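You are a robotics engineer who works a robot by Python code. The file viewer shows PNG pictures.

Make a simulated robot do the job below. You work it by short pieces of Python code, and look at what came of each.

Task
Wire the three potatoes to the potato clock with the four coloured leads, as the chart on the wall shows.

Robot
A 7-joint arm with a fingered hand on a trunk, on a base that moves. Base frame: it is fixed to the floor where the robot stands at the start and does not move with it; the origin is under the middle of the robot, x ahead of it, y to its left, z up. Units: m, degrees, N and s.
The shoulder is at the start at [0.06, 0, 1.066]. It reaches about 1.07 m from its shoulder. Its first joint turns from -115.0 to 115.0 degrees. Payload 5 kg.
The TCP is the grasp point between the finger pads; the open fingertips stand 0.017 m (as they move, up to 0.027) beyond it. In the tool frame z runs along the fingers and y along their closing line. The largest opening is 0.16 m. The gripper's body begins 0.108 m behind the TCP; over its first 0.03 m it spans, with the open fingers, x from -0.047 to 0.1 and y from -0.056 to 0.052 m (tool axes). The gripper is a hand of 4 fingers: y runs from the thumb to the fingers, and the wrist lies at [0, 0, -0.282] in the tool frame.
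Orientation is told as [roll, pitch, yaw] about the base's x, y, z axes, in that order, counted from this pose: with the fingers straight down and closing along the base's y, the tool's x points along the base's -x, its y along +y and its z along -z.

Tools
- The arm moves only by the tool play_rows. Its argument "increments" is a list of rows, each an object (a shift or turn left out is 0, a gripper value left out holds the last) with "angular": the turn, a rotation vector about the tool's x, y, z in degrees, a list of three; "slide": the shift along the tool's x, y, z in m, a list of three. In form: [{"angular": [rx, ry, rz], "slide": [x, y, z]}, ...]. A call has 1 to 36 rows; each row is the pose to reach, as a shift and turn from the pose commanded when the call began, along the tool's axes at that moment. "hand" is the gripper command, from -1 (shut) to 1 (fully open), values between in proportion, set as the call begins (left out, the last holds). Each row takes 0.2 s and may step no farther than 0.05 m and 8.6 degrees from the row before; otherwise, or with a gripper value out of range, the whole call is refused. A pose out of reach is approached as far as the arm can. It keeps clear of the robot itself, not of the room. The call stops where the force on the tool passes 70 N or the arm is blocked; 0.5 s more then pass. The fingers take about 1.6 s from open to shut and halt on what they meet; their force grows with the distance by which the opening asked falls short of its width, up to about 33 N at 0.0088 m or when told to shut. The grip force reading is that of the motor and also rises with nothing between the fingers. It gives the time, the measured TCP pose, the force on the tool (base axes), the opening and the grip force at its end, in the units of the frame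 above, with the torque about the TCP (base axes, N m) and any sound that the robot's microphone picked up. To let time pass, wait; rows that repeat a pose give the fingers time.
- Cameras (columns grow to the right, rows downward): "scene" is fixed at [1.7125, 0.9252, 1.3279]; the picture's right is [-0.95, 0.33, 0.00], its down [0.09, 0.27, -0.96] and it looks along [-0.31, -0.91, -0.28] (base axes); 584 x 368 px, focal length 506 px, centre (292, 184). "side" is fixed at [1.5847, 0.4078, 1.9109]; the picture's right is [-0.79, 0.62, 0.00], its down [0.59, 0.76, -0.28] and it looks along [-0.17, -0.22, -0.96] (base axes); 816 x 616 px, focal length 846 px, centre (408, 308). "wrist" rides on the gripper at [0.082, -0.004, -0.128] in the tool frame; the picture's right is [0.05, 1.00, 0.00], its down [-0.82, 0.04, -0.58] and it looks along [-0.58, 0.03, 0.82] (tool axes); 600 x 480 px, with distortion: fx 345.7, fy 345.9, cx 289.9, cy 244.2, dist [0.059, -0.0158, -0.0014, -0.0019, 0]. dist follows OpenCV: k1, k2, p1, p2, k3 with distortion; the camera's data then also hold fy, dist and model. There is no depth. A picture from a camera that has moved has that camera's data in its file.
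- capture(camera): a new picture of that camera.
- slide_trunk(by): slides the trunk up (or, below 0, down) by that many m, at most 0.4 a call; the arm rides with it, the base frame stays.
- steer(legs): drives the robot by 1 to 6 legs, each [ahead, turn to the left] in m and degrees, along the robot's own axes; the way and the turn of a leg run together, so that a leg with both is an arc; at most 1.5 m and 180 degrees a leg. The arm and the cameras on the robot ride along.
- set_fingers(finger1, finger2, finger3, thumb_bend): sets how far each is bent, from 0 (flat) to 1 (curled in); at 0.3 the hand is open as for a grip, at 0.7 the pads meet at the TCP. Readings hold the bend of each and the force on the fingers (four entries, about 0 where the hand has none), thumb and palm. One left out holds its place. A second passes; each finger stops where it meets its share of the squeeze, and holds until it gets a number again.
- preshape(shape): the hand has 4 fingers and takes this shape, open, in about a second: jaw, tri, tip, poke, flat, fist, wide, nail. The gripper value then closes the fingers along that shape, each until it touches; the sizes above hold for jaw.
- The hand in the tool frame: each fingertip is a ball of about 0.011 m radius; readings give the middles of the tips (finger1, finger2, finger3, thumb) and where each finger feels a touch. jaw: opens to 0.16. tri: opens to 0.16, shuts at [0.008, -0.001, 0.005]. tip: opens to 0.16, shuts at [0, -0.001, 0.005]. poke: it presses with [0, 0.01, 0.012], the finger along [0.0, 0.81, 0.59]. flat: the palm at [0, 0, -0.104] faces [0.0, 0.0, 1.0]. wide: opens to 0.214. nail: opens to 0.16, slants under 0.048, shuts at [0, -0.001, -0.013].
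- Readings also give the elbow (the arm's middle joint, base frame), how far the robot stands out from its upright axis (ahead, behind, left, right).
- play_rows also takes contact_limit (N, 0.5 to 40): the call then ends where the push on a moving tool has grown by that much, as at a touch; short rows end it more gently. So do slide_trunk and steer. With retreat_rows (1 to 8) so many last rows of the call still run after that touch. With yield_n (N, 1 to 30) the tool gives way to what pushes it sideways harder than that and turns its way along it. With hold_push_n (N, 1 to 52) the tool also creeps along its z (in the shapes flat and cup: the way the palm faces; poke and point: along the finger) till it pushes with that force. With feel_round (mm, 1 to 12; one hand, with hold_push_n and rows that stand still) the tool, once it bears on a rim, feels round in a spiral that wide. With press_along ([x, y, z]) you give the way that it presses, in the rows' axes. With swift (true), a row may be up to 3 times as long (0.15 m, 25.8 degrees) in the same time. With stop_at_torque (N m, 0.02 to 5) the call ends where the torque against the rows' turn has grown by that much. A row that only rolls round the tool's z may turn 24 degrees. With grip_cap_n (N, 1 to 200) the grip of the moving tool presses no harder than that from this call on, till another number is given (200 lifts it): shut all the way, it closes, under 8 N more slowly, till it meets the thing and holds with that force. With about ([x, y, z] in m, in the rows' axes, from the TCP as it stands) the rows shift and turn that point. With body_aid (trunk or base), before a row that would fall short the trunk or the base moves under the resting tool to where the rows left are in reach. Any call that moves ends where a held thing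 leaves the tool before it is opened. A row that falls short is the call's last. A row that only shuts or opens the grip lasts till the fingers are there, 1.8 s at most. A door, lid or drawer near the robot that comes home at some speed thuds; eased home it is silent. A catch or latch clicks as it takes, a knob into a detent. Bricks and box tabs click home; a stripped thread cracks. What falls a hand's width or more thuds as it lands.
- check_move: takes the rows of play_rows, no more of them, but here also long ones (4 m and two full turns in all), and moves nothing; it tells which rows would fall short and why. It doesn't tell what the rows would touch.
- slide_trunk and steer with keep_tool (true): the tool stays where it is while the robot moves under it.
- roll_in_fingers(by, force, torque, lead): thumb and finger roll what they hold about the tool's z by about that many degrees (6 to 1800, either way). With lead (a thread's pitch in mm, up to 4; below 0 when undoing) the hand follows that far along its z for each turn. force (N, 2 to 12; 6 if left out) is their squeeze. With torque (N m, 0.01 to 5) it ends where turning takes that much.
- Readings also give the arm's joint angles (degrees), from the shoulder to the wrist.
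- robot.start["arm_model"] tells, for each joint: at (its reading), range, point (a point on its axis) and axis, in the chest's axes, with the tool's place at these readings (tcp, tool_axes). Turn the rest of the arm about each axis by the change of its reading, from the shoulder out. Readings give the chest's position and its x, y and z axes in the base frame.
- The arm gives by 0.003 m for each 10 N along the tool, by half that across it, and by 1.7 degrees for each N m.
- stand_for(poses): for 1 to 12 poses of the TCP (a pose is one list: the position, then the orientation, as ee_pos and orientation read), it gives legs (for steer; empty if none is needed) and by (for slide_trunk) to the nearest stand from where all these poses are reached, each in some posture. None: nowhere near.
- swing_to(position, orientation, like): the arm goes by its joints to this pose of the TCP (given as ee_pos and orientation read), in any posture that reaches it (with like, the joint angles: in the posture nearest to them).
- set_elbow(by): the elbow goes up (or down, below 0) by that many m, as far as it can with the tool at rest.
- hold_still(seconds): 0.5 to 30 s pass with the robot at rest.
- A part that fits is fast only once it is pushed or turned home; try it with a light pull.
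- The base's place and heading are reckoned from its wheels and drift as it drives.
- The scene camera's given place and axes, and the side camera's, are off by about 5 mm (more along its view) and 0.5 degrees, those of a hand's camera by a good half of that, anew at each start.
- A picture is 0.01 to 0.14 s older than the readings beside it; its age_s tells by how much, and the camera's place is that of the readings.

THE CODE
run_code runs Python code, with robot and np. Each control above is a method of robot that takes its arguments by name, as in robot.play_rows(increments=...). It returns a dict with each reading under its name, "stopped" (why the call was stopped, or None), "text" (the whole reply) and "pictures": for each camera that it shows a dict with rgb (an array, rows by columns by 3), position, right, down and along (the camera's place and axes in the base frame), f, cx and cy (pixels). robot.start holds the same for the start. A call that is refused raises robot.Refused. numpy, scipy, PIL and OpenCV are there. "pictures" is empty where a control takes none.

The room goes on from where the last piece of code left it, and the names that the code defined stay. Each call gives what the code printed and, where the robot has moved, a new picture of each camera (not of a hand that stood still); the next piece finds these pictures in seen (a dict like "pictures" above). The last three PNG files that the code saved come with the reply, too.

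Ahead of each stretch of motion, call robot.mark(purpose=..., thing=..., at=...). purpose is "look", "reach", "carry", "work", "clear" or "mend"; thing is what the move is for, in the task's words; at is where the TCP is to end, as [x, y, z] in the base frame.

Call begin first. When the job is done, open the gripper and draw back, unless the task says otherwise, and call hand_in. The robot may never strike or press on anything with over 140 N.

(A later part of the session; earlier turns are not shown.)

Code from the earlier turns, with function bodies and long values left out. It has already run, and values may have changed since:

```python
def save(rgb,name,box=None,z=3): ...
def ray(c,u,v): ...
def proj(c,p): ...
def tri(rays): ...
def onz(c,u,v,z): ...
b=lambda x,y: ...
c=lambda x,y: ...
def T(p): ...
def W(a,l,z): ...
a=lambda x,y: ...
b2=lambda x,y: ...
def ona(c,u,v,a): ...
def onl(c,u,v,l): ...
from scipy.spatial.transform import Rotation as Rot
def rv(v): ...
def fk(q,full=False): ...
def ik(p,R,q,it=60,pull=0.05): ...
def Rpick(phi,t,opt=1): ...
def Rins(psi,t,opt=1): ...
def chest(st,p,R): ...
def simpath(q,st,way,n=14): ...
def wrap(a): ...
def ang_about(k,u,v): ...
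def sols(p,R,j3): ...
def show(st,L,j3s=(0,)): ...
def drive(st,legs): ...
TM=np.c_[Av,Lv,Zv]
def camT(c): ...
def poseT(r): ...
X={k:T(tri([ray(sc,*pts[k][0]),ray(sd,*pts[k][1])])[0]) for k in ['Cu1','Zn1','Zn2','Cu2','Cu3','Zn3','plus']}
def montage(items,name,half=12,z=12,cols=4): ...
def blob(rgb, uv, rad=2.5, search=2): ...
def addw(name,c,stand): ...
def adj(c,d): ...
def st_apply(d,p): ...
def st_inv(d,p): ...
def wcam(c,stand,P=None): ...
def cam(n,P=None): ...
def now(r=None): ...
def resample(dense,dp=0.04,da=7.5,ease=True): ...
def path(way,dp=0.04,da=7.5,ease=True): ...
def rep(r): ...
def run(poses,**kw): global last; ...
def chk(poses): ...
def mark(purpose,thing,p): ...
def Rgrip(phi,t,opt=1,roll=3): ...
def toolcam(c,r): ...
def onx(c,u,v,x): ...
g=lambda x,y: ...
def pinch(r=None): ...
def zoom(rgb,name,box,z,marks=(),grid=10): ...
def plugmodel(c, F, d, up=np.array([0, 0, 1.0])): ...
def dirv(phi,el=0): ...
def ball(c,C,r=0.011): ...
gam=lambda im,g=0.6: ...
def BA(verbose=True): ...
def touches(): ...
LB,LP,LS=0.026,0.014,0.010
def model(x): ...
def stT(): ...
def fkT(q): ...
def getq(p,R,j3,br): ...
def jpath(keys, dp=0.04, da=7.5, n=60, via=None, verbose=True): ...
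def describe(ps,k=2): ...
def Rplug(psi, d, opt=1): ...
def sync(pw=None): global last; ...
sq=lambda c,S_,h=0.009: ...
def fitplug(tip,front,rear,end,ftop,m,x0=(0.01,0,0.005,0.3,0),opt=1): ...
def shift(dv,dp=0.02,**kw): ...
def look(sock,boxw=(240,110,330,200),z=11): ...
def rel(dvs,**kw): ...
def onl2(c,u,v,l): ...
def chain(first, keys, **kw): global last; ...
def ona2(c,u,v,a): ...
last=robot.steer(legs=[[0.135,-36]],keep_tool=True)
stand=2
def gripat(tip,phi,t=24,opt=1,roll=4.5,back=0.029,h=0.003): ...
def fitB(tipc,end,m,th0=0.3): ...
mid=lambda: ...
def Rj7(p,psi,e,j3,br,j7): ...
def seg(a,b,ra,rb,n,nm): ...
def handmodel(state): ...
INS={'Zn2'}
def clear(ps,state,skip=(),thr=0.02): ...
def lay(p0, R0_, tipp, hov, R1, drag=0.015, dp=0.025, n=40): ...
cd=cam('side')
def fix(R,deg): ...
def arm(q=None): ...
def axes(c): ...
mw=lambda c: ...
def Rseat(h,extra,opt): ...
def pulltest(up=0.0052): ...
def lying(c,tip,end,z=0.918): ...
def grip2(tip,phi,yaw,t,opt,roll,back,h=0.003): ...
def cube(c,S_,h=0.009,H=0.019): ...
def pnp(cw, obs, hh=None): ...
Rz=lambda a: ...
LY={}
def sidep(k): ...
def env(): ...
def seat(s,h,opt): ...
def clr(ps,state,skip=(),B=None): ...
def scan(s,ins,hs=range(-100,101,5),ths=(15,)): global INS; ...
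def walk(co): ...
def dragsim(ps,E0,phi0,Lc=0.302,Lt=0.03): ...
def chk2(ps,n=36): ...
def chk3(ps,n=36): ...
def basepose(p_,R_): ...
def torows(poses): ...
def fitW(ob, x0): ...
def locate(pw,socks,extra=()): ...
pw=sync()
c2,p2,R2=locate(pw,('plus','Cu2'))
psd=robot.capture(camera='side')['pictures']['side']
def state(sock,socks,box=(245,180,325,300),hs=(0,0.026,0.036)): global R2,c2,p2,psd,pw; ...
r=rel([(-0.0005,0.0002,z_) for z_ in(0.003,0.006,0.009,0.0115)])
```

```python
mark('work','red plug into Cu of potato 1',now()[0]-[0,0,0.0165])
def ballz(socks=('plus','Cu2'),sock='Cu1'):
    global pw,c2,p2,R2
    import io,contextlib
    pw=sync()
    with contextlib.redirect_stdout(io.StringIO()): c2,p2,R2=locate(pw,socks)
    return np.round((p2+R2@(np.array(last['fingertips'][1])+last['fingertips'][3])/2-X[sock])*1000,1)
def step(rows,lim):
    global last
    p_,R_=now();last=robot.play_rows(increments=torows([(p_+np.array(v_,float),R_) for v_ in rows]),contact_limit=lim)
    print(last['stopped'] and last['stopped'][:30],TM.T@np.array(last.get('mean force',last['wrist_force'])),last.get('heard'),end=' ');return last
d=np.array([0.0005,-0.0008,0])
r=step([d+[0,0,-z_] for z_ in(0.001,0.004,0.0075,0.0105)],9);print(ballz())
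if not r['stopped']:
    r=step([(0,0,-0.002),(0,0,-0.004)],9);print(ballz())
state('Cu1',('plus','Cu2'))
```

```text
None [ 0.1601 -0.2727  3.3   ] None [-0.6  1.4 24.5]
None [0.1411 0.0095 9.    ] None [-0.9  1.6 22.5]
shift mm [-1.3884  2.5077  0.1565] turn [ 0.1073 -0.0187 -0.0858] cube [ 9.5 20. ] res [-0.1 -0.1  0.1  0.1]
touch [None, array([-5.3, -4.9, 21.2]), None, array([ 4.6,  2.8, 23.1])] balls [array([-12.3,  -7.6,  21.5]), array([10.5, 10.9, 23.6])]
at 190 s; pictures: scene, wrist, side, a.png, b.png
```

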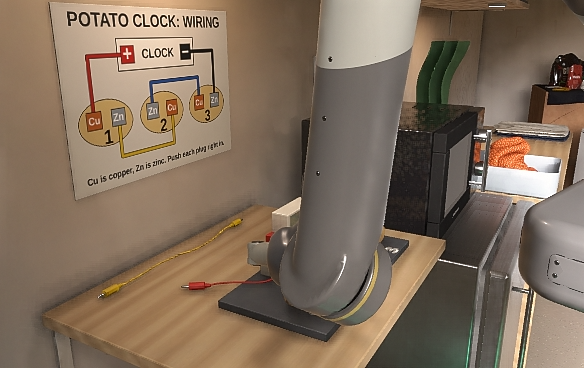

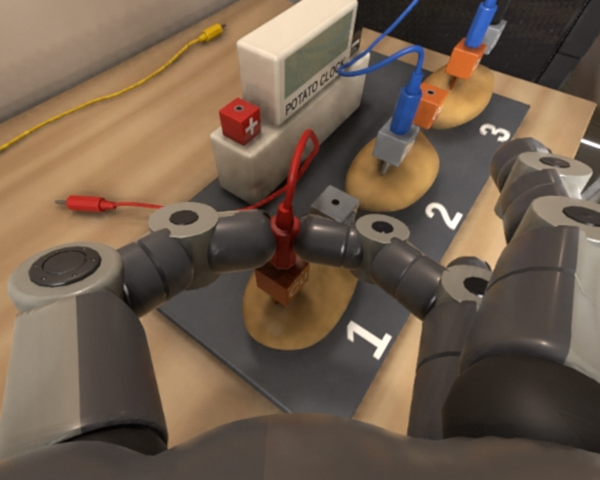

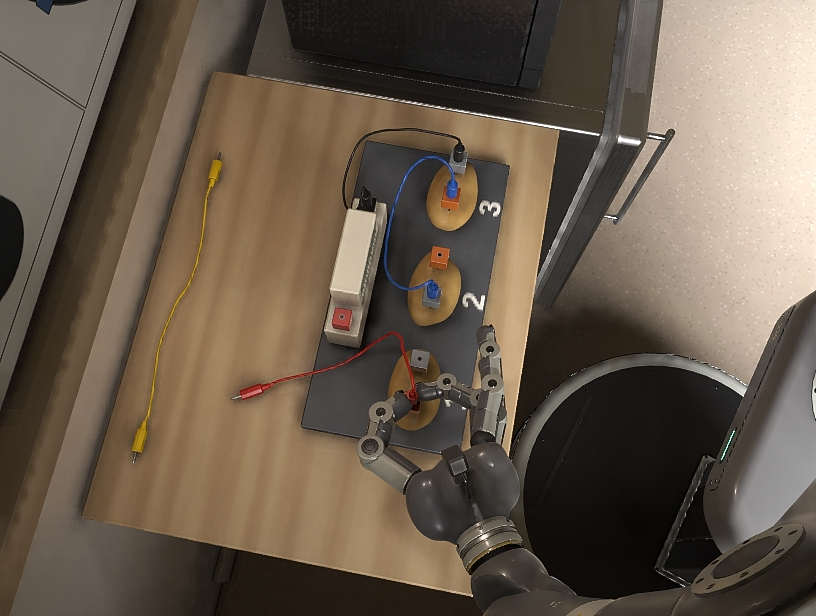

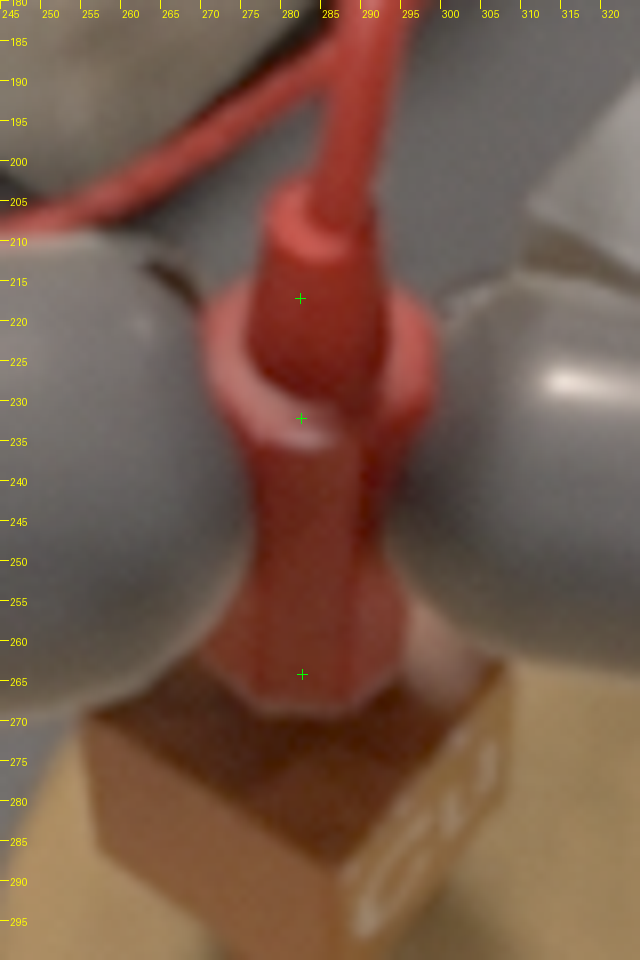

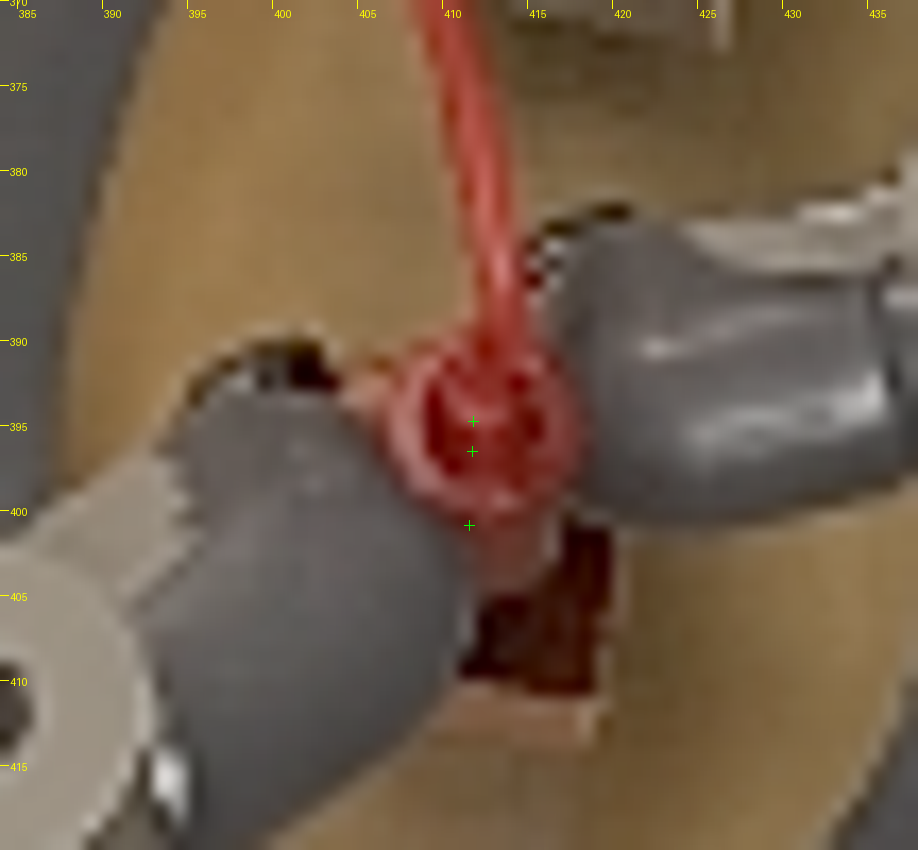

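```python
for i_ in range(5):
    r=step([(0.0003*(i_==0),0.0002*(i_==0),-0.0018)],9);b_=ballz();print(b_)
    if r.get('heard') or r['stopped'] or b_[2]<17.6:break
state('Cu1',('plus','Cu2'))
```

```text
None [-0.3663 -0.8751  6.6   ] None [-0.4  1.9 20.1]
None [-0.2537 -0.4423  6.4   ] snap [-0.8  1.7 18.4]
shift mm [-1.801   2.0427  0.4749] turn [ 0.1119 -0.0441 -0.1353] cube [ 9.5 20. ] res [-0.1 -0.1  0.1  0.1]
touch [None, array([-5.1, -4. , 16.8]), None, array([ 4.9,  4.2, 18.7])] balls [array([-12.1,  -7.5,  17.3]), array([10.6, 10.9, 19.4])]
at 192 s; pictures: scene, wrist, side, a.png, b.png
```

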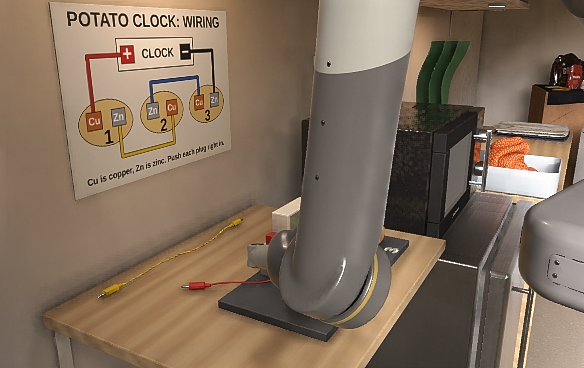

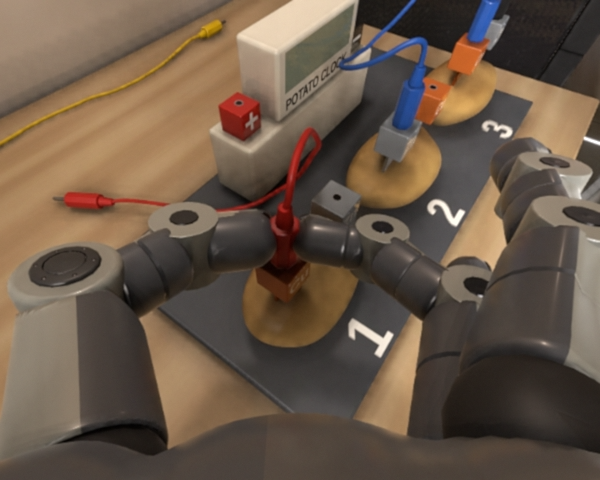

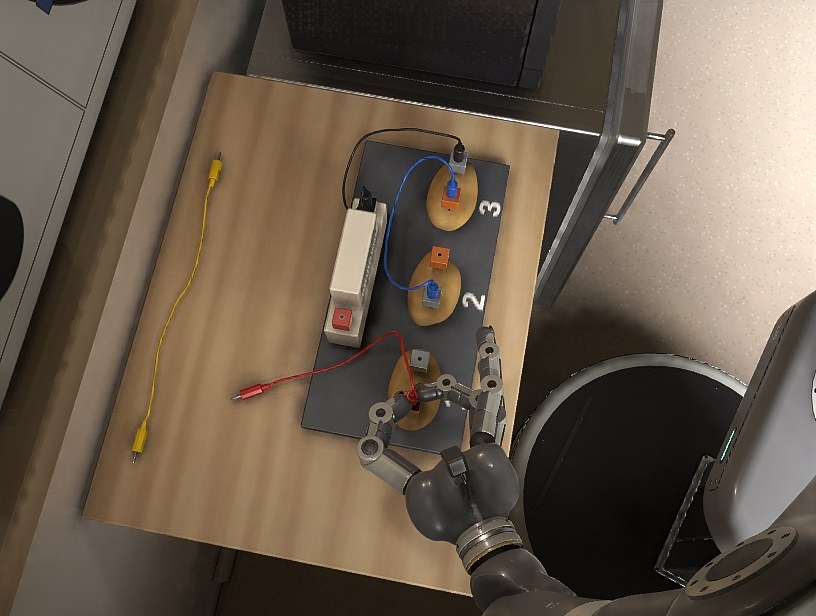

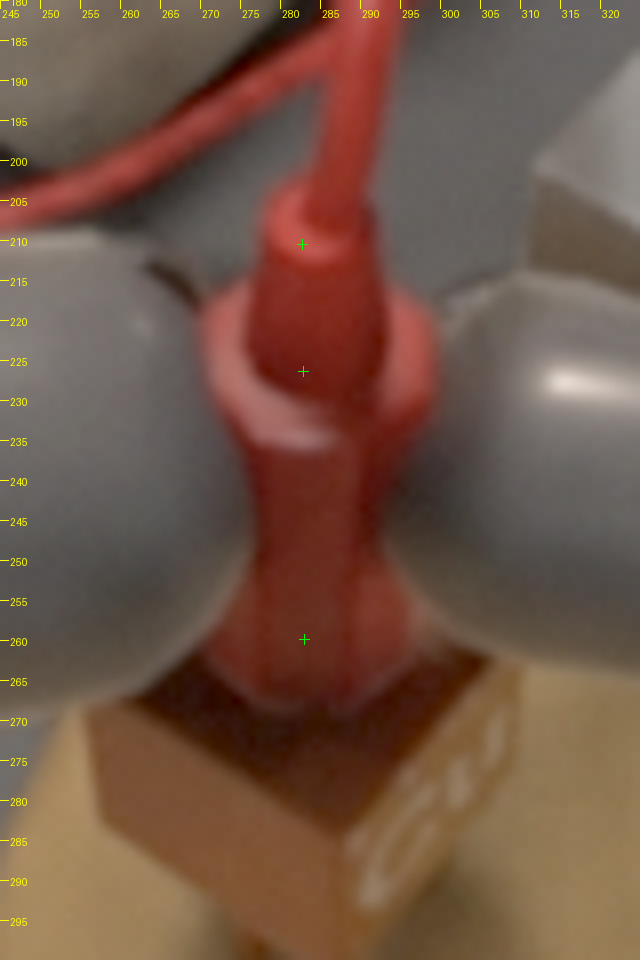

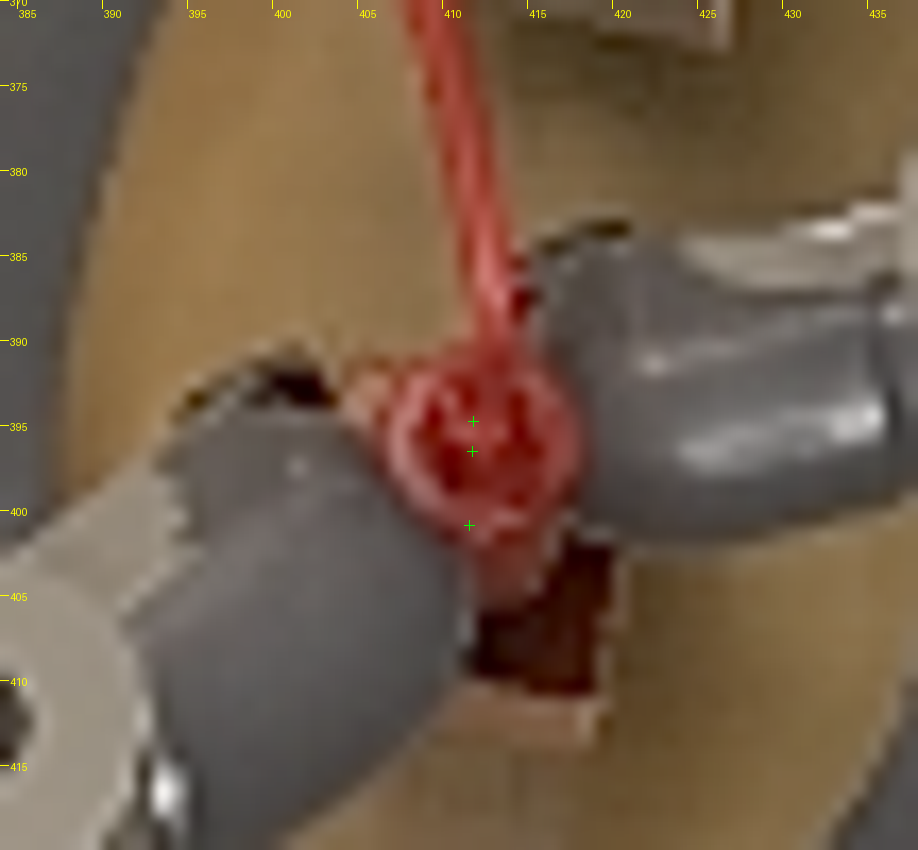

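```python
r=step([(0,0,-0.0012)]*2,9);print(ballz())
r=step([(0,0,0.002),(0,0,0.0036),(0,0,0.0036)],30);print(ballz())
for i_ in range(3):
    r=step([(0,0,0.001)]*3,30);b_=ballz();print(b_)
    if r['mean force'][2]<-3 or b_[2]>20.3:break
state('Cu1',('plus','Cu2'))
```

```text
None [-1.8615 -1.8262  8.7   ] None [-0.7  2.3 17.8]
None [-1.0067  0.2157 -1.4   ] None [-0.9  2.3 18.2]
None [-1.3708 -1.2191 -6.72  ] None [-0.3  1.9 19. ]
shift mm [-2.5507  1.9408  0.1569] turn [ 0.0797  0.021  -0.1279] cube [ 9.5 20. ] res [-0.1 -0.   0.1  0.1]
touch [None, array([-5.3, -4.5, 18.1]), None, array([ 5.3,  3.7, 19.6])] balls [array([-11.7,  -7.4,  18.1]), array([11.1, 11.1, 20. ])]
at 194 s; pictures: scene, wrist, side, a.png, b.png
```

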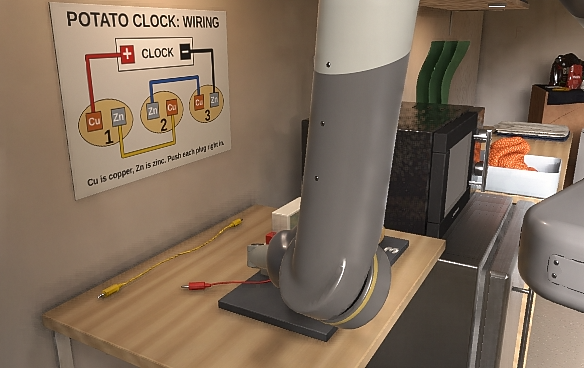

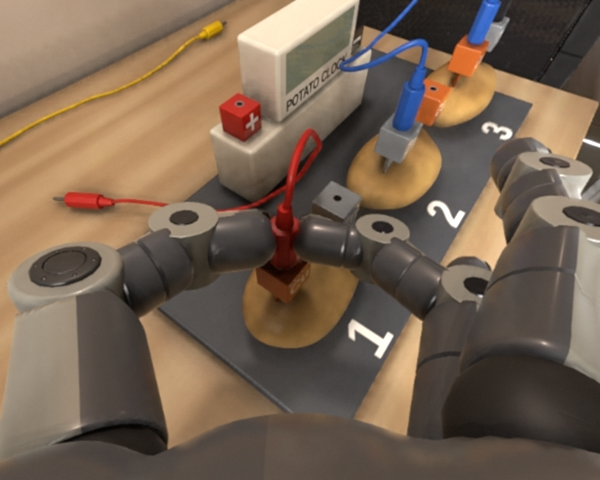

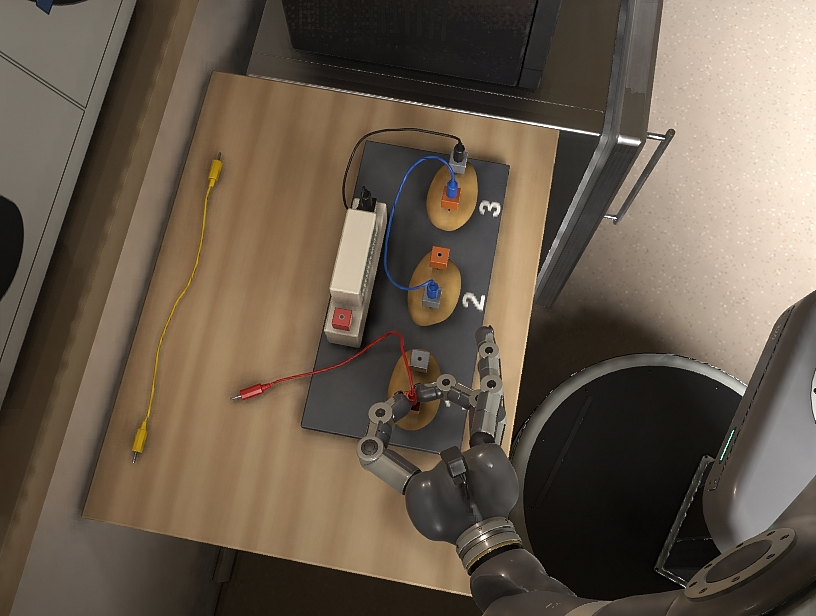

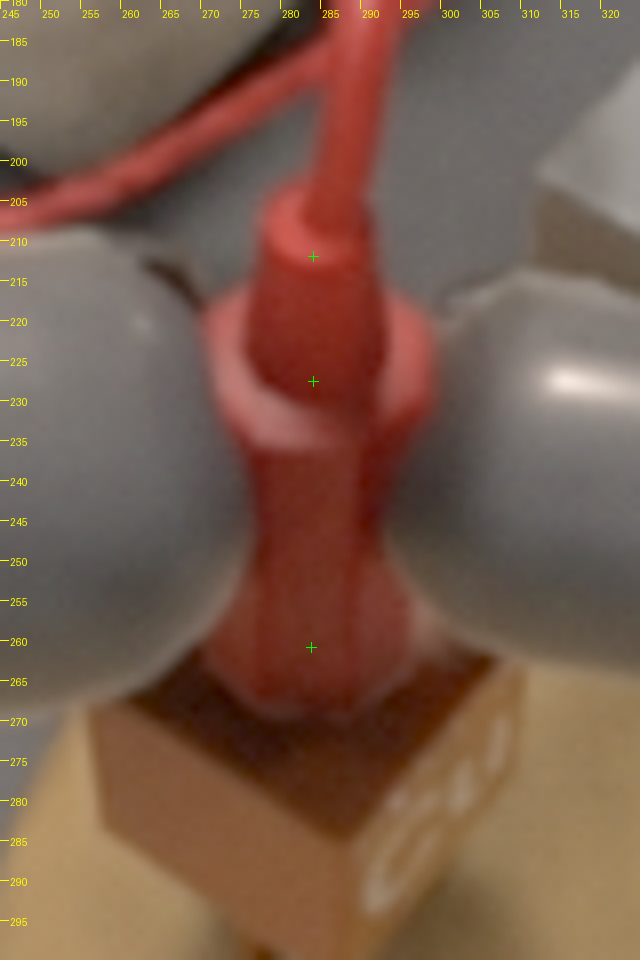

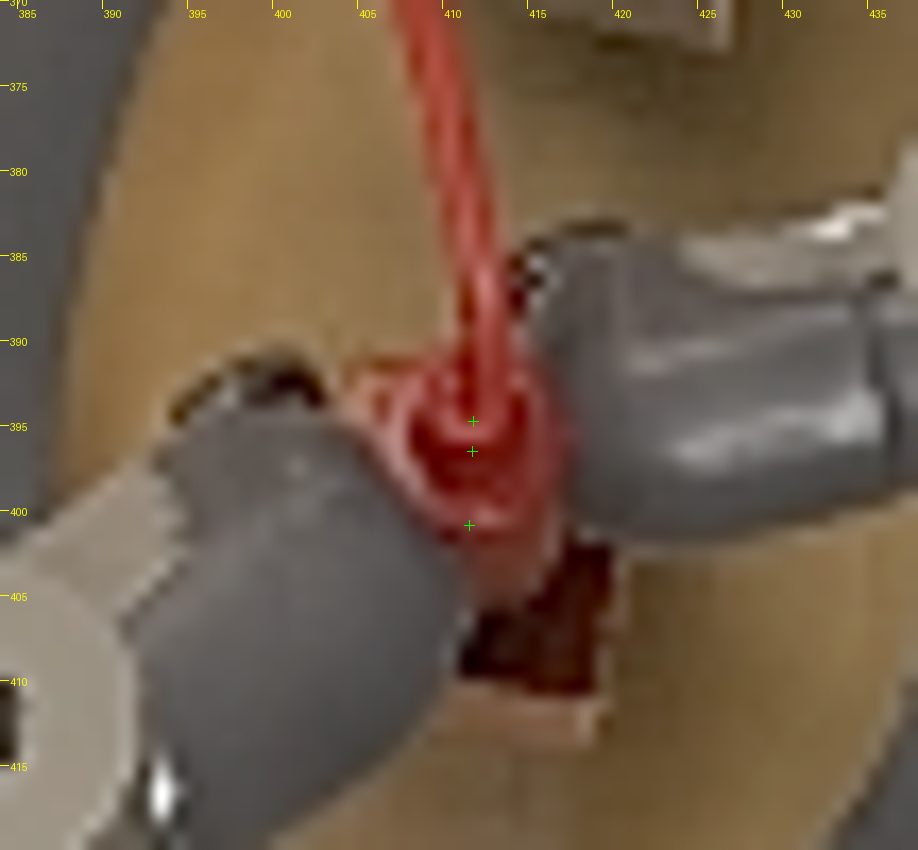

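```python
INS.add('Cu1');mark('clear','red plug in Cu of potato 1',now()[0])
rel([(0,0,-0.0015)]*3,hand=-0.7);print(last.get('heard'))
state('Cu1',('plus','Cu2'))
zoom(gam(psd['rgb'],0.7),'c.png',(220,370,290,410),14,grid=5)
```

```text
stop None | p [0.0708 0.1302 1.0145] | F [ 0.386  -0.4701  0.1   ] | w 0.0226 g 0.1 | ff [0.0, 0.0, 0.0, 0.1, 0.0, 0.0] | q [-63.8, 47.2, -4.6, 128.4, -102.9, 79.4, -115.8]
   tips [[0.0293, 0.1115, -0.0046], [0.0003, 0.0222, -0.0124], [-0.0298, 0.1089, -0.0032], [0.0007, -0.025, -0.014]] {'mean force': [-0.23, 0.96, -0.56], "joints allow a turn about the tool's z of": [320.0, -50.0], 'stops so far': '2, the hardest at 73 N'}
None
shift mm [-1.5477  1.5122 -0.0692] turn [ 0.0685  0.0091 -0.0794] cube [ 9.5 20. ] res [-0.1 -0.   0.1  0.1]
touch [] balls [array([-19.3, -13.8,  17.7]), array([18.6, 14.3, 20.3])]
at 195 s; pictures: scene, wrist, side, a.png, b.png, c.png
```

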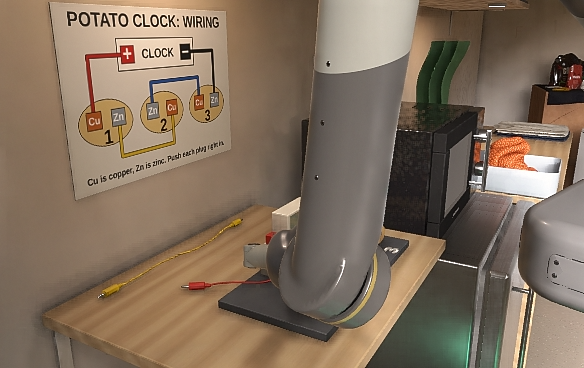

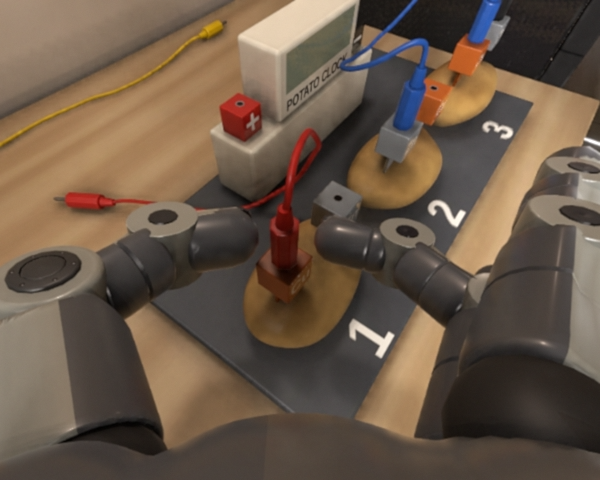

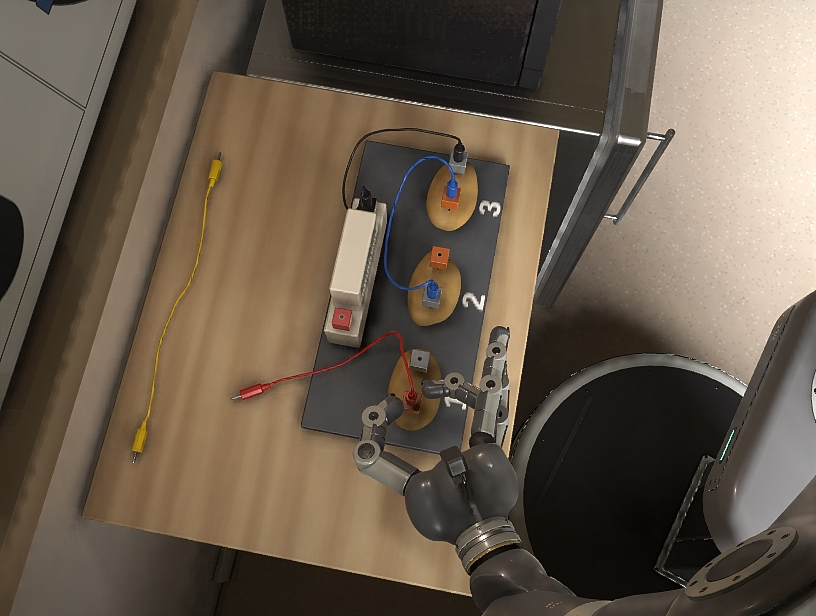

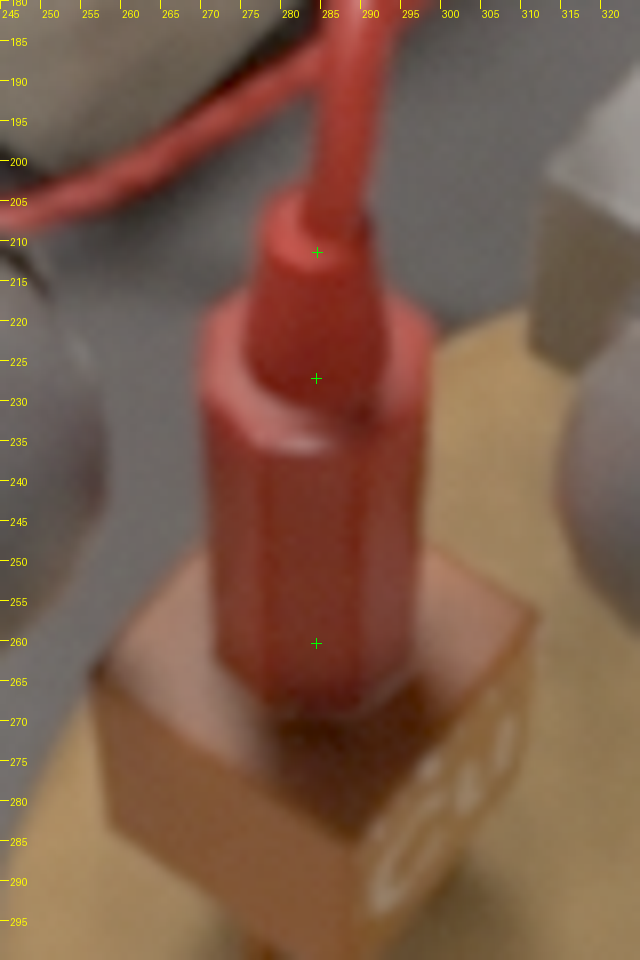

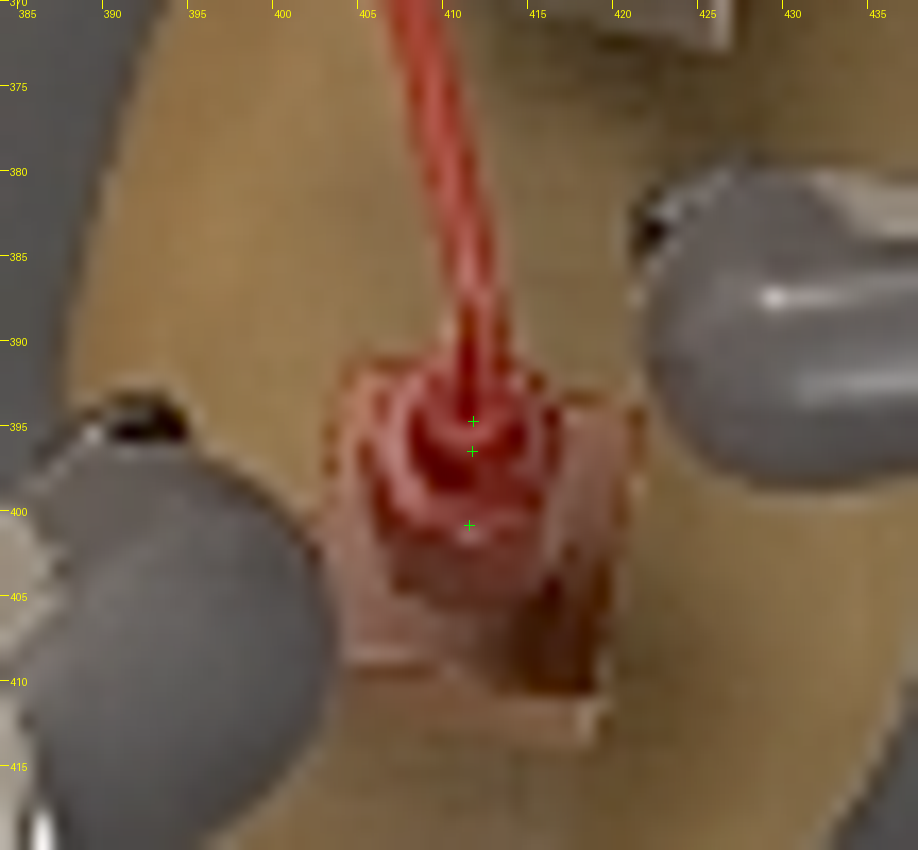

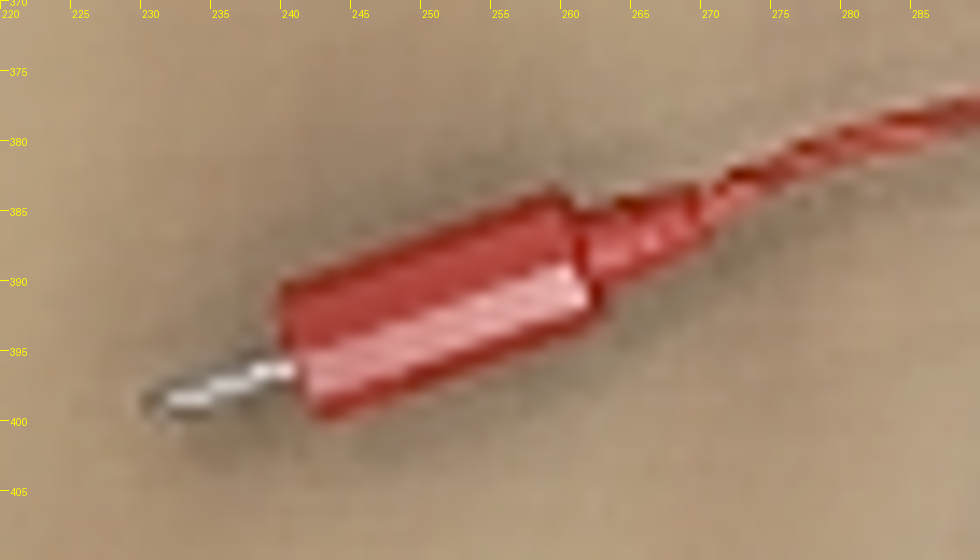

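```python
LY.pop('rR',None);LY.pop('rL',None)
tr,phr=lying(cd,(230.3,399.3),(270.3,385));print(tr,phr)
for yaw in(-10,0,10):
    pg,Rg=grip2(tr,phr,yaw,22,1,4.5,0.029);print(yaw,getq(pg,Rg,-5,1).round());clear([(pg,Rg)],'open',thr=0.03);clear([(pg,Rg)],'shut',thr=0.03)
scan('plus',INS,hs=range(-115,-50,5),ths=(13,22))
for h in(-75,-85,-95,-105):print(h,getq(*seat('plus',h,1),-5,1).round())
```

```text
tip [0.2797 0.1665 0.918 ] len 0.0500 phi 31.2
[0.2797 0.1665 0.918 ] 31.158395447021686
-10 [-26.  46.  -5. 107.  47.   8.  24.]
clearance mm: {'table': '1 thumb@0', 'clock': '18 idle@0', 'board': '28 thumb@0'}
clearance mm: {'table': '-16 idle@0', 'clock': '18 idle@0', 'board': '28 thumb@0'}
0 [-24.  46.  -5. 106.  56.  13.   1.]
clearance mm: {'table': '1 thumb@0', 'board': '19 thumb@0', 'clock': '24 idle@0', 'plus': '29 body@0'}
clearance mm: {'table': '-16 idle@0', 'board': '20 thumb@0', 'clock': '24 idle@0', 'plus': '29 body@0'}
10 [-22.  47.  -5. 105.  55.  19. -12.]
clearance mm: {'table': '1 thumb@0', 'board': '11 thumb@0', 'plus': '20 body@0', 'clock': '25 body@0', 'display': '28 body@0'}
clearance mm: {'table': '-16 idle@0', 'board': '13 thumb@0', 'plus': '20 body@0', 'clock': '25 body@0', 'display': '28 body@0'}
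plus A 13 -115:15/11 -110:16/13 -105:17/15 -100:18/15 -95:19/14 -90:18/14 -85:15/13 -80:13/11 -75:9/7 -70:5/4 -65:-0/-0
plus A 22 -115:14/11 -110:15/13 -105:17/15 -100:18/16 -95:19/17 -90:20/18 -85:19/17 -80:17/16 -75:15/13 -70:12/11 -65:7/7 -60:-2/-2
plus B 13 
plus B 22 
-75 [-49.  56.  -5. 104. -97.  90.  43.]
-85 [-47.  59.  -5.  95. -91.  97.  35.]
-95 [-45.  63.  -5.  86. -88. 106.  27.]
-105 [-42.  67.  -5.  76. -87. 116.  20.]
at 195 s; pictures: none, as the robot has not moved
```

```python
pg,Rg=grip2(tr,phr,-3,21,1,4.5,0.029);p,R=now();hd=dirv(-57);hv=pg+[0,0,0.017]
show(stT(),[('pick',(pg,Rg))],(-5,5,15))
p1=p-0.04*hd+[0,0,0.012];p2_=p-0.05*hd+[0,0,0.06]
ps=chain([(p1,R),(p2_,R)],[(hv+[-0.004,0,0.05],Rg,8,1),(hv,Rg,8,1)],via=[(0,0.25,(0.09,0.2,1.15)),(0,0.55,(0.18,0.19,1.14)),(0,0.8,(0.235,0.165,1.07))],da=8.3)
chk2(ps);clear(ps,'open',thr=0.04);describe(ps,2)
```

```text
(np.float64(-0.42425045915449355), np.float64(0.10962893508783458), np.float64(1.2653345477663058), np.float64(-17.396835524443183))
 pick      [-25, 46, -5, 106, 47, 12, 15] [-127, -12, -159] | [-16, 46, 5, 106, 11, 9, 48] [-164, -9, -128] | [-8, 47, 15, 106, -36, 10, 90] [149, -10, -85]
miss 0.000 qmin [ -71.   16.   -5.  107.  -95.   10. -126.] qmax [-14.  44.   8. 130.  -2.  84.  60.] end [-14.  44.   8. 107.  -3.  10.  60.]
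41 every row is in reach
clearance mm: {'Cu1plug': '7 thumb@0', 'Cu1': '13 f2@0', 'table': '18 thumb@40', 'board': '31 thumb@40', 'Zn1': '31 f2@0', 'clock': '35 idle@40', 'plus': '39 idle@40'}
[0.064 0.142 1.016] z [ 0.55 -0.76 -0.35] x [ 0.17 -0.3   0.94] low idle 0.973 cam 1.147
[0.045 0.172 1.063] z [ 0.55 -0.76 -0.35] x [ 0.17 -0.3   0.94] low idle 1.020 cam 1.194
[0.048 0.176 1.085] z [ 0.49 -0.77 -0.41] x [ 0.01 -0.47  0.88] low idle 1.023 cam 1.217
[0.052 0.181 1.097] z [ 0.44 -0.76 -0.49] x [-0.2  -0.61  0.77] low idle 1.017 cam 1.227
[0.056 0.185 1.109] z [ 0.38 -0.73 -0.56] x [-0.41 -0.68  0.61] low idle 1.019 cam 1.231
[0.062 0.19  1.121] z [ 0.34 -0.69 -0.64] x [-0.6  -0.68  0.42] low idle 1.027 cam 1.232
[0.068 0.194 1.132] z [ 0.29 -0.64 -0.71] x [-0.77 -0.6   0.23] low idle 1.040 cam 1.231
[0.074 0.197 1.141] z [ 0.26 -0.58 -0.77] x [-0.89 -0.45  0.04] low idle 1.059 cam 1.229
[0.082 0.199 1.148] z [ 0.23 -0.52 -0.82] x [-0.96 -0.24 -0.11] low idle 1.072 cam 1.226
[0.091 0.2   1.15 ] z [ 0.2  -0.45 -0.87] x [-0.98  0.   -0.22] low idle 1.084 cam 1.222
[0.101 0.2   1.15 ] z [ 0.17 -0.38 -0.91] x [-0.92  0.26 -0.28] low idle 1.097 cam 1.220
[0.114 0.199 1.149] z [ 0.16 -0.3  -0.94] x [-0.8   0.51 -0.3 ] low idle 1.111 cam 1.221
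[0.129 0.197 1.148] z [ 0.16 -0.22 -0.96] x [-0.63  0.73 -0.27] low idle 1.126 cam 1.224
[0.146 0.195 1.146] z [ 0.17 -0.15 -0.97] x [-0.41  0.89 -0.21] low idle 1.138 cam 1.230
[0.164 0.193 1.143] z [ 0.19 -0.08 -0.98] x [-0.17  0.98 -0.11] low idle 1.148 cam 1.238
[0.182 0.189 1.139] z [ 0.22 -0.01 -0.97] x [0.09 1.   0.01] low idle 1.153 cam 1.245
[0.202 0.183 1.126] z [ 0.26  0.04 -0.97] x [0.34 0.93 0.13] low idle 1.135 cam 1.243
[0.223 0.173 1.097] z [ 0.29  0.08 -0.95] x [0.56 0.79 0.24] low idle 1.099 cam 1.224
[0.241 0.16  1.05 ] z [ 0.32  0.11 -0.94] x [0.74 0.59 0.32] low idle 1.042 cam 1.183
[0.253 0.15  0.973] z [ 0.35  0.1  -0.93] x [0.81 0.46 0.36] low idle 0.960 cam 1.110
[0.256 0.15  0.932] z [ 0.35  0.1  -0.93] x [0.81 0.47 0.36] low idle 0.919 cam 1.068
at 195 s; pictures: scene, wrist, side
```

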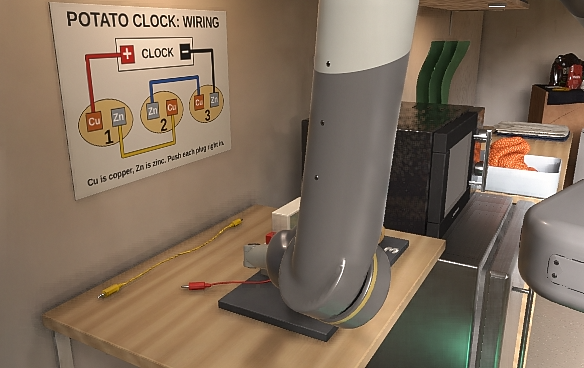

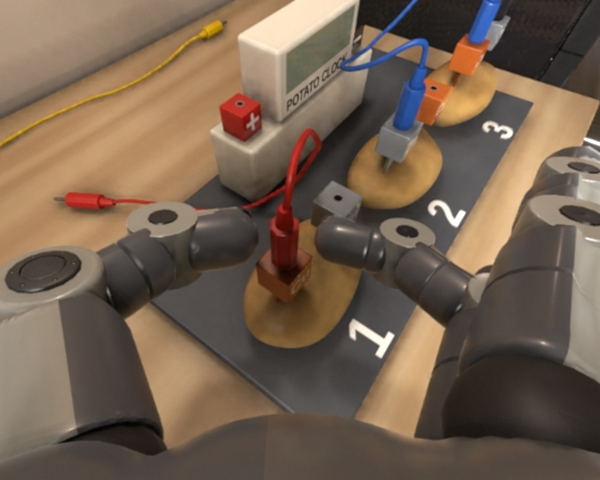

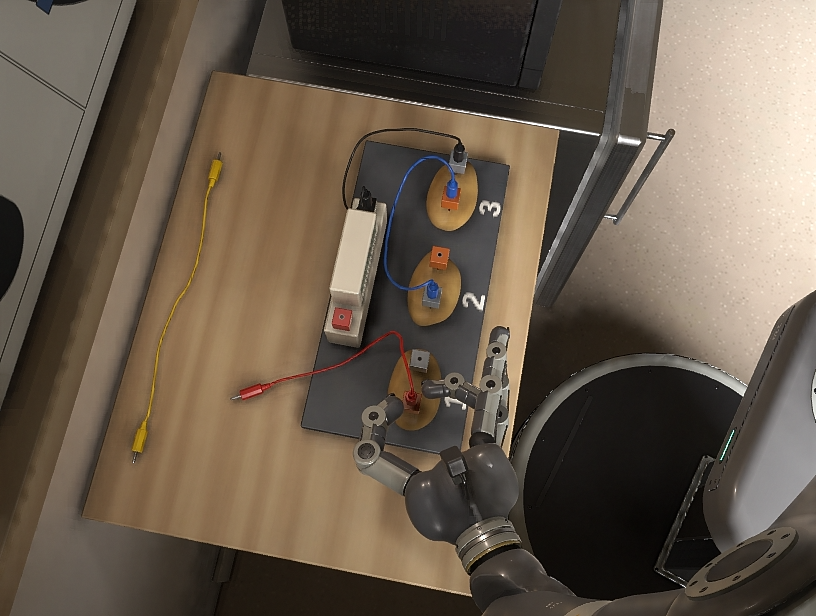

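```python
pg,Rg=grip2(tr,phr,0,21,1,4.5,0.029);hv=pg+[0,0,0.017]
mark('reach','red lead, free plug',pg)
run(path([(p1,R),(p2_+[0,0,0.012],R)],dp=0.03),hand=-0.72);sync()
ps=jpath([(hv,Rg,8,1)],via=[(0,0.2,(0.085,0.2,1.15)),(0,0.5,(0.17,0.19,1.14)),(0,0.75,(0.232,0.165,1.06)),(0,0.9,(0.252,0.152,0.98))],da=8.4)
ok=chk2(ps);clear(ps,'open',thr=0.04)
assert ok
run(ps)
pw=sync();cw=wcam(camT(pw),stand);p,R=now();print(p-pg,np.degrees(Rot.from_matrix(R.T@Rg).as_rotvec()))
zoom(gam(pw['rgb'],0.7),'a.png',(220,120,360,300),6,plugmodel(cw,tr-LP*dirv(phr),dirv(phr)),5)
```

```text
stop None | p [0.0428 0.1728 1.0855] | F [-0.0563 -0.2164 -0.2   ] | w 0.0234 g 0.1 | ff [0.0, 0.1, 0.1, 0.0, 0.1, 0.1] | q [-68.9, 35.8, -2.5, 130.3, -96.2, 85.7, -127.5]
   tips [[0.0299, 0.1217, -0.0121], [0.0003, 0.0222, -0.0124], [-0.0294, 0.1247, -0.0147], [0.0007, -0.025, -0.014]] {"joints allow a turn about the tool's z of": [300.0, -40.0], 'stops so far': '2, the hardest at 73 N'}
miss 0.000 qmin [ -69.   16.   -2.  106.  -96.   11. -128.] qmax [-13.  44.   8. 130.   5.  86.  49.] end [-13.  44.   8. 106.   5.  11.  49.]
37 every row is in reach
clearance mm: {'table': '18 thumb@36', 'board': '29 thumb@36', 'clock': '37 idle@36', 'plus': '40 idle@36'}
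stop None | p [0.258  0.1506 0.9311] | F [-0.2822 -0.019   0.5   ] | w 0.0234 g 0.1 | ff [0.1, 0.1, 0.0, 0.0, 0.0, 0.1] | q [-19.7, 44.2, 0.7, 105.8, 25.5, 12.8, 29.7]
   tips [[0.0299, 0.1229, -0.0125], [0.0003, 0.0222, -0.0124], [-0.0294, 0.1247, -0.0147], [0.0007, -0.025, -0.014]] {"joints allow a turn about the tool's z of": [190.0, -280.0], 'stops so far': '2, the hardest at 73 N'}
[0.0001 0.0011 0.0154] [0.1796 0.5526 0.4013]
at 205 s; pictures: scene, wrist, side, a.png
```

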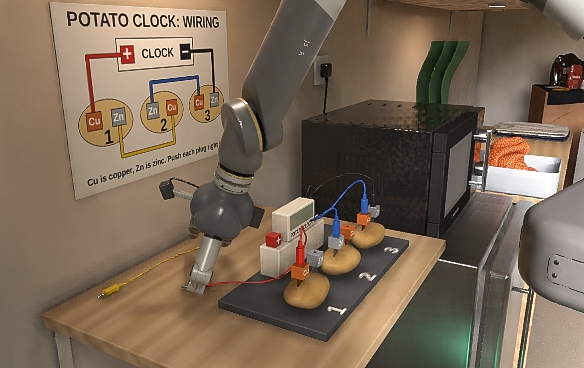

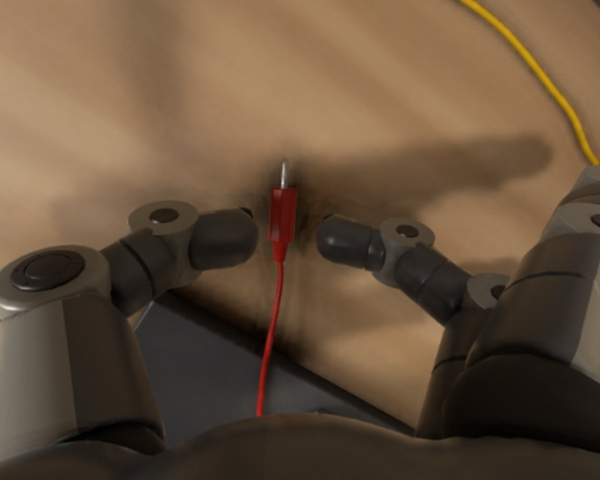

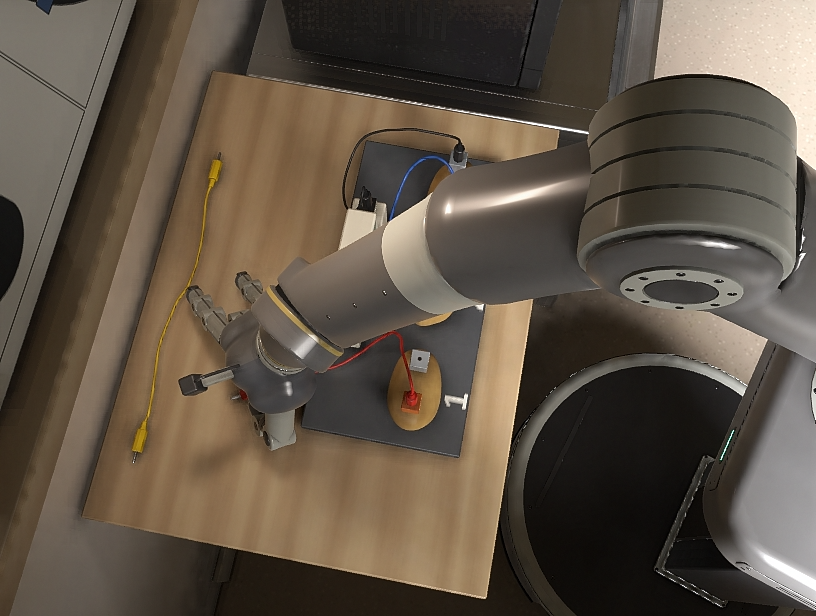

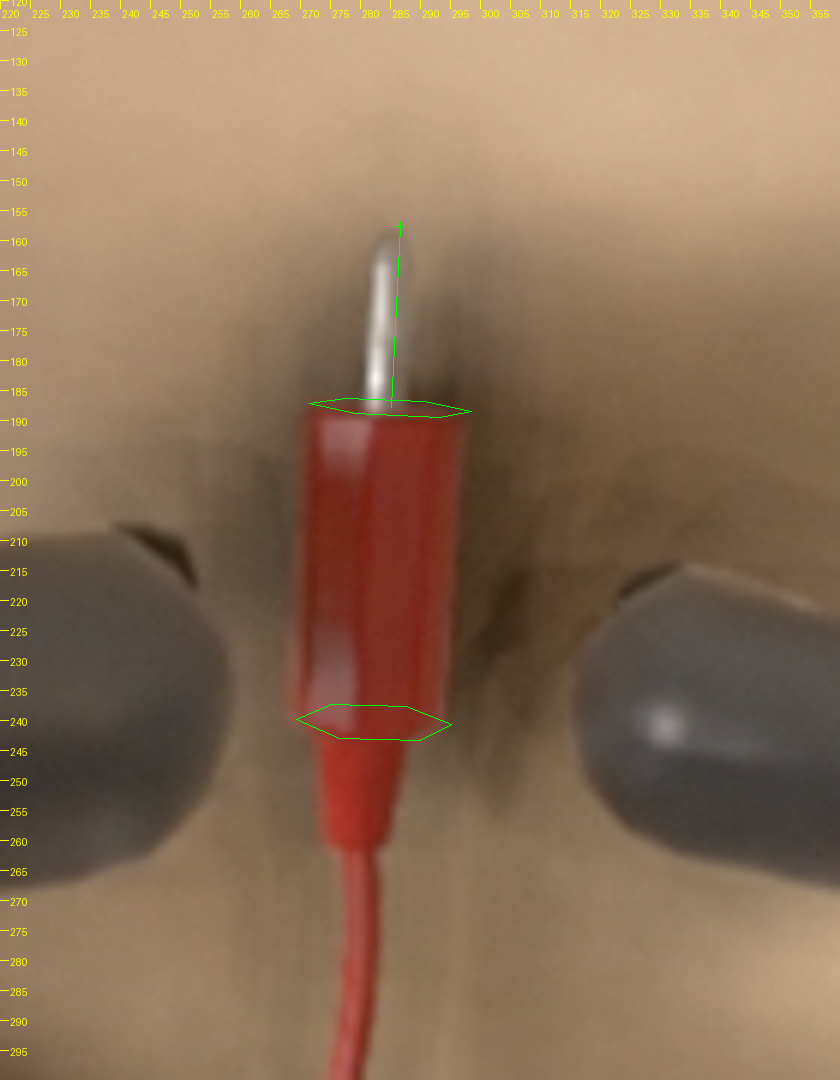

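```python
tr2,phr2=lying(cw,(285.3,158),(279.2,261.5))
pg,_=grip2(tr2,phr2,0,21,1,4.5,0.029);p,R=now();d=pg-p;print(d)
r=rel([d*np.array([0.7,0.7,0.3]),d*np.array([1,1,0.6]),d*np.array([1,1,0.85]),d],contact_limit=2)
pw=sync();print(now()[0]-pg)
zoom(gam(pw['rgb'],0.7),'a.png',(220,130,360,290),6,grid=5)
if not r['stopped'] and np.linalg.norm(now()[0]-pg)<0.0025:
    r=rel([(0,0,0.0002)],hand=-1,grip_cap_n=10);pw=sync();ff=r['finger forces']
    if ff[1]>2.5 and ff[4]>2.5 and r['gripper_width']>0.002:
        mark('carry','red lead, second plug to the plus of the clock',X['plus']+[0,0,0.016])
        r=rel([(0,0,z) for z in(0.0007,0.0015,0.003,0.006,0.012,0.019,0.025)]);pw=sync()
    zoom(gam(pw['rgb'],0.6),'b.png',(240,130,330,290),6,grid=5)
```

```text
tip [0.2792 0.167  0.918 ] len 0.0510 phi 30.7
[-0.0012 -0.0007 -0.0154]
stop None | p [0.2553 0.1507 0.9162] | F [0.6865 0.3297 0.6   ] | w 0.0234 g 0.1 | ff [0.0, 0.1, 0.0, 0.0, 0.1, 0.0] | q [-18.7, 45.9, 2.0, 105.7, 26.2, 10.7, 29.5]
   tips [[0.0299, 0.1229, -0.0125], [0.0003, 0.0222, -0.0124], [-0.0294, 0.1247, -0.0147], [0.0007, -0.025, -0.014]] {"joints allow a turn about the tool's z of": [190.0, -280.0], 'stops so far': '2, the hardest at 73 N'}
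[-0.0011  0.0009 -0.0009]
stop None | p [0.2554 0.1511 0.9164] | F [ 0.0665 -0.9877  0.9   ] | w 0.0039 g 10.1 | ff [0.0, 5.9, 1.1, 0.0, 6.0, 0.0] | q [-18.7, 45.9, 1.9, 105.7, 26.1, 10.7, 29.5]
   tips [[0.0297, 0.114, -0.0064], [0.0, 0.0112, -0.0113], [-0.0297, 0.1139, -0.0066], [0.0008, -0.0173, -0.0141]] {'touch': [None, [0.0004, 0.004, -0.0021], [-0.035, 0.1141, 0.0028], [0.0017, -0.0094, -0.0023]], "joints allow a turn about the tool's z of": [190.0, -280.0], 'stops so far': '2, the hardest at 73 N'}
stop None | p [0.2559 0.1492 0.9424] | F [-0.1879 -0.367   0.3   ] | w 0.0027 g 9.4 | ff [0.1, 9.0, 0.0, 0.0, 9.0, 0.0] | q [-19.5, 42.7, 0.7, 106.7, 25.6, 13.1, 29.9]
   tips [[0.0297, 0.1013, 0.0024], [0.0, 0.0112, -0.0113], [-0.0294, 0.0969, 0.004], [-0.0001, -0.0174, -0.0131]] {'touch': [None, [0.0015, 0.0044, -0.0019], None, [0.0011, -0.0069, -0.0018]], "joints allow a turn about the tool's z of": [190.0, -280.0], 'stops so far': '2, the hardest at 73 N'}
at 210 s; pictures: scene, wrist, side, a.png, b.png
```

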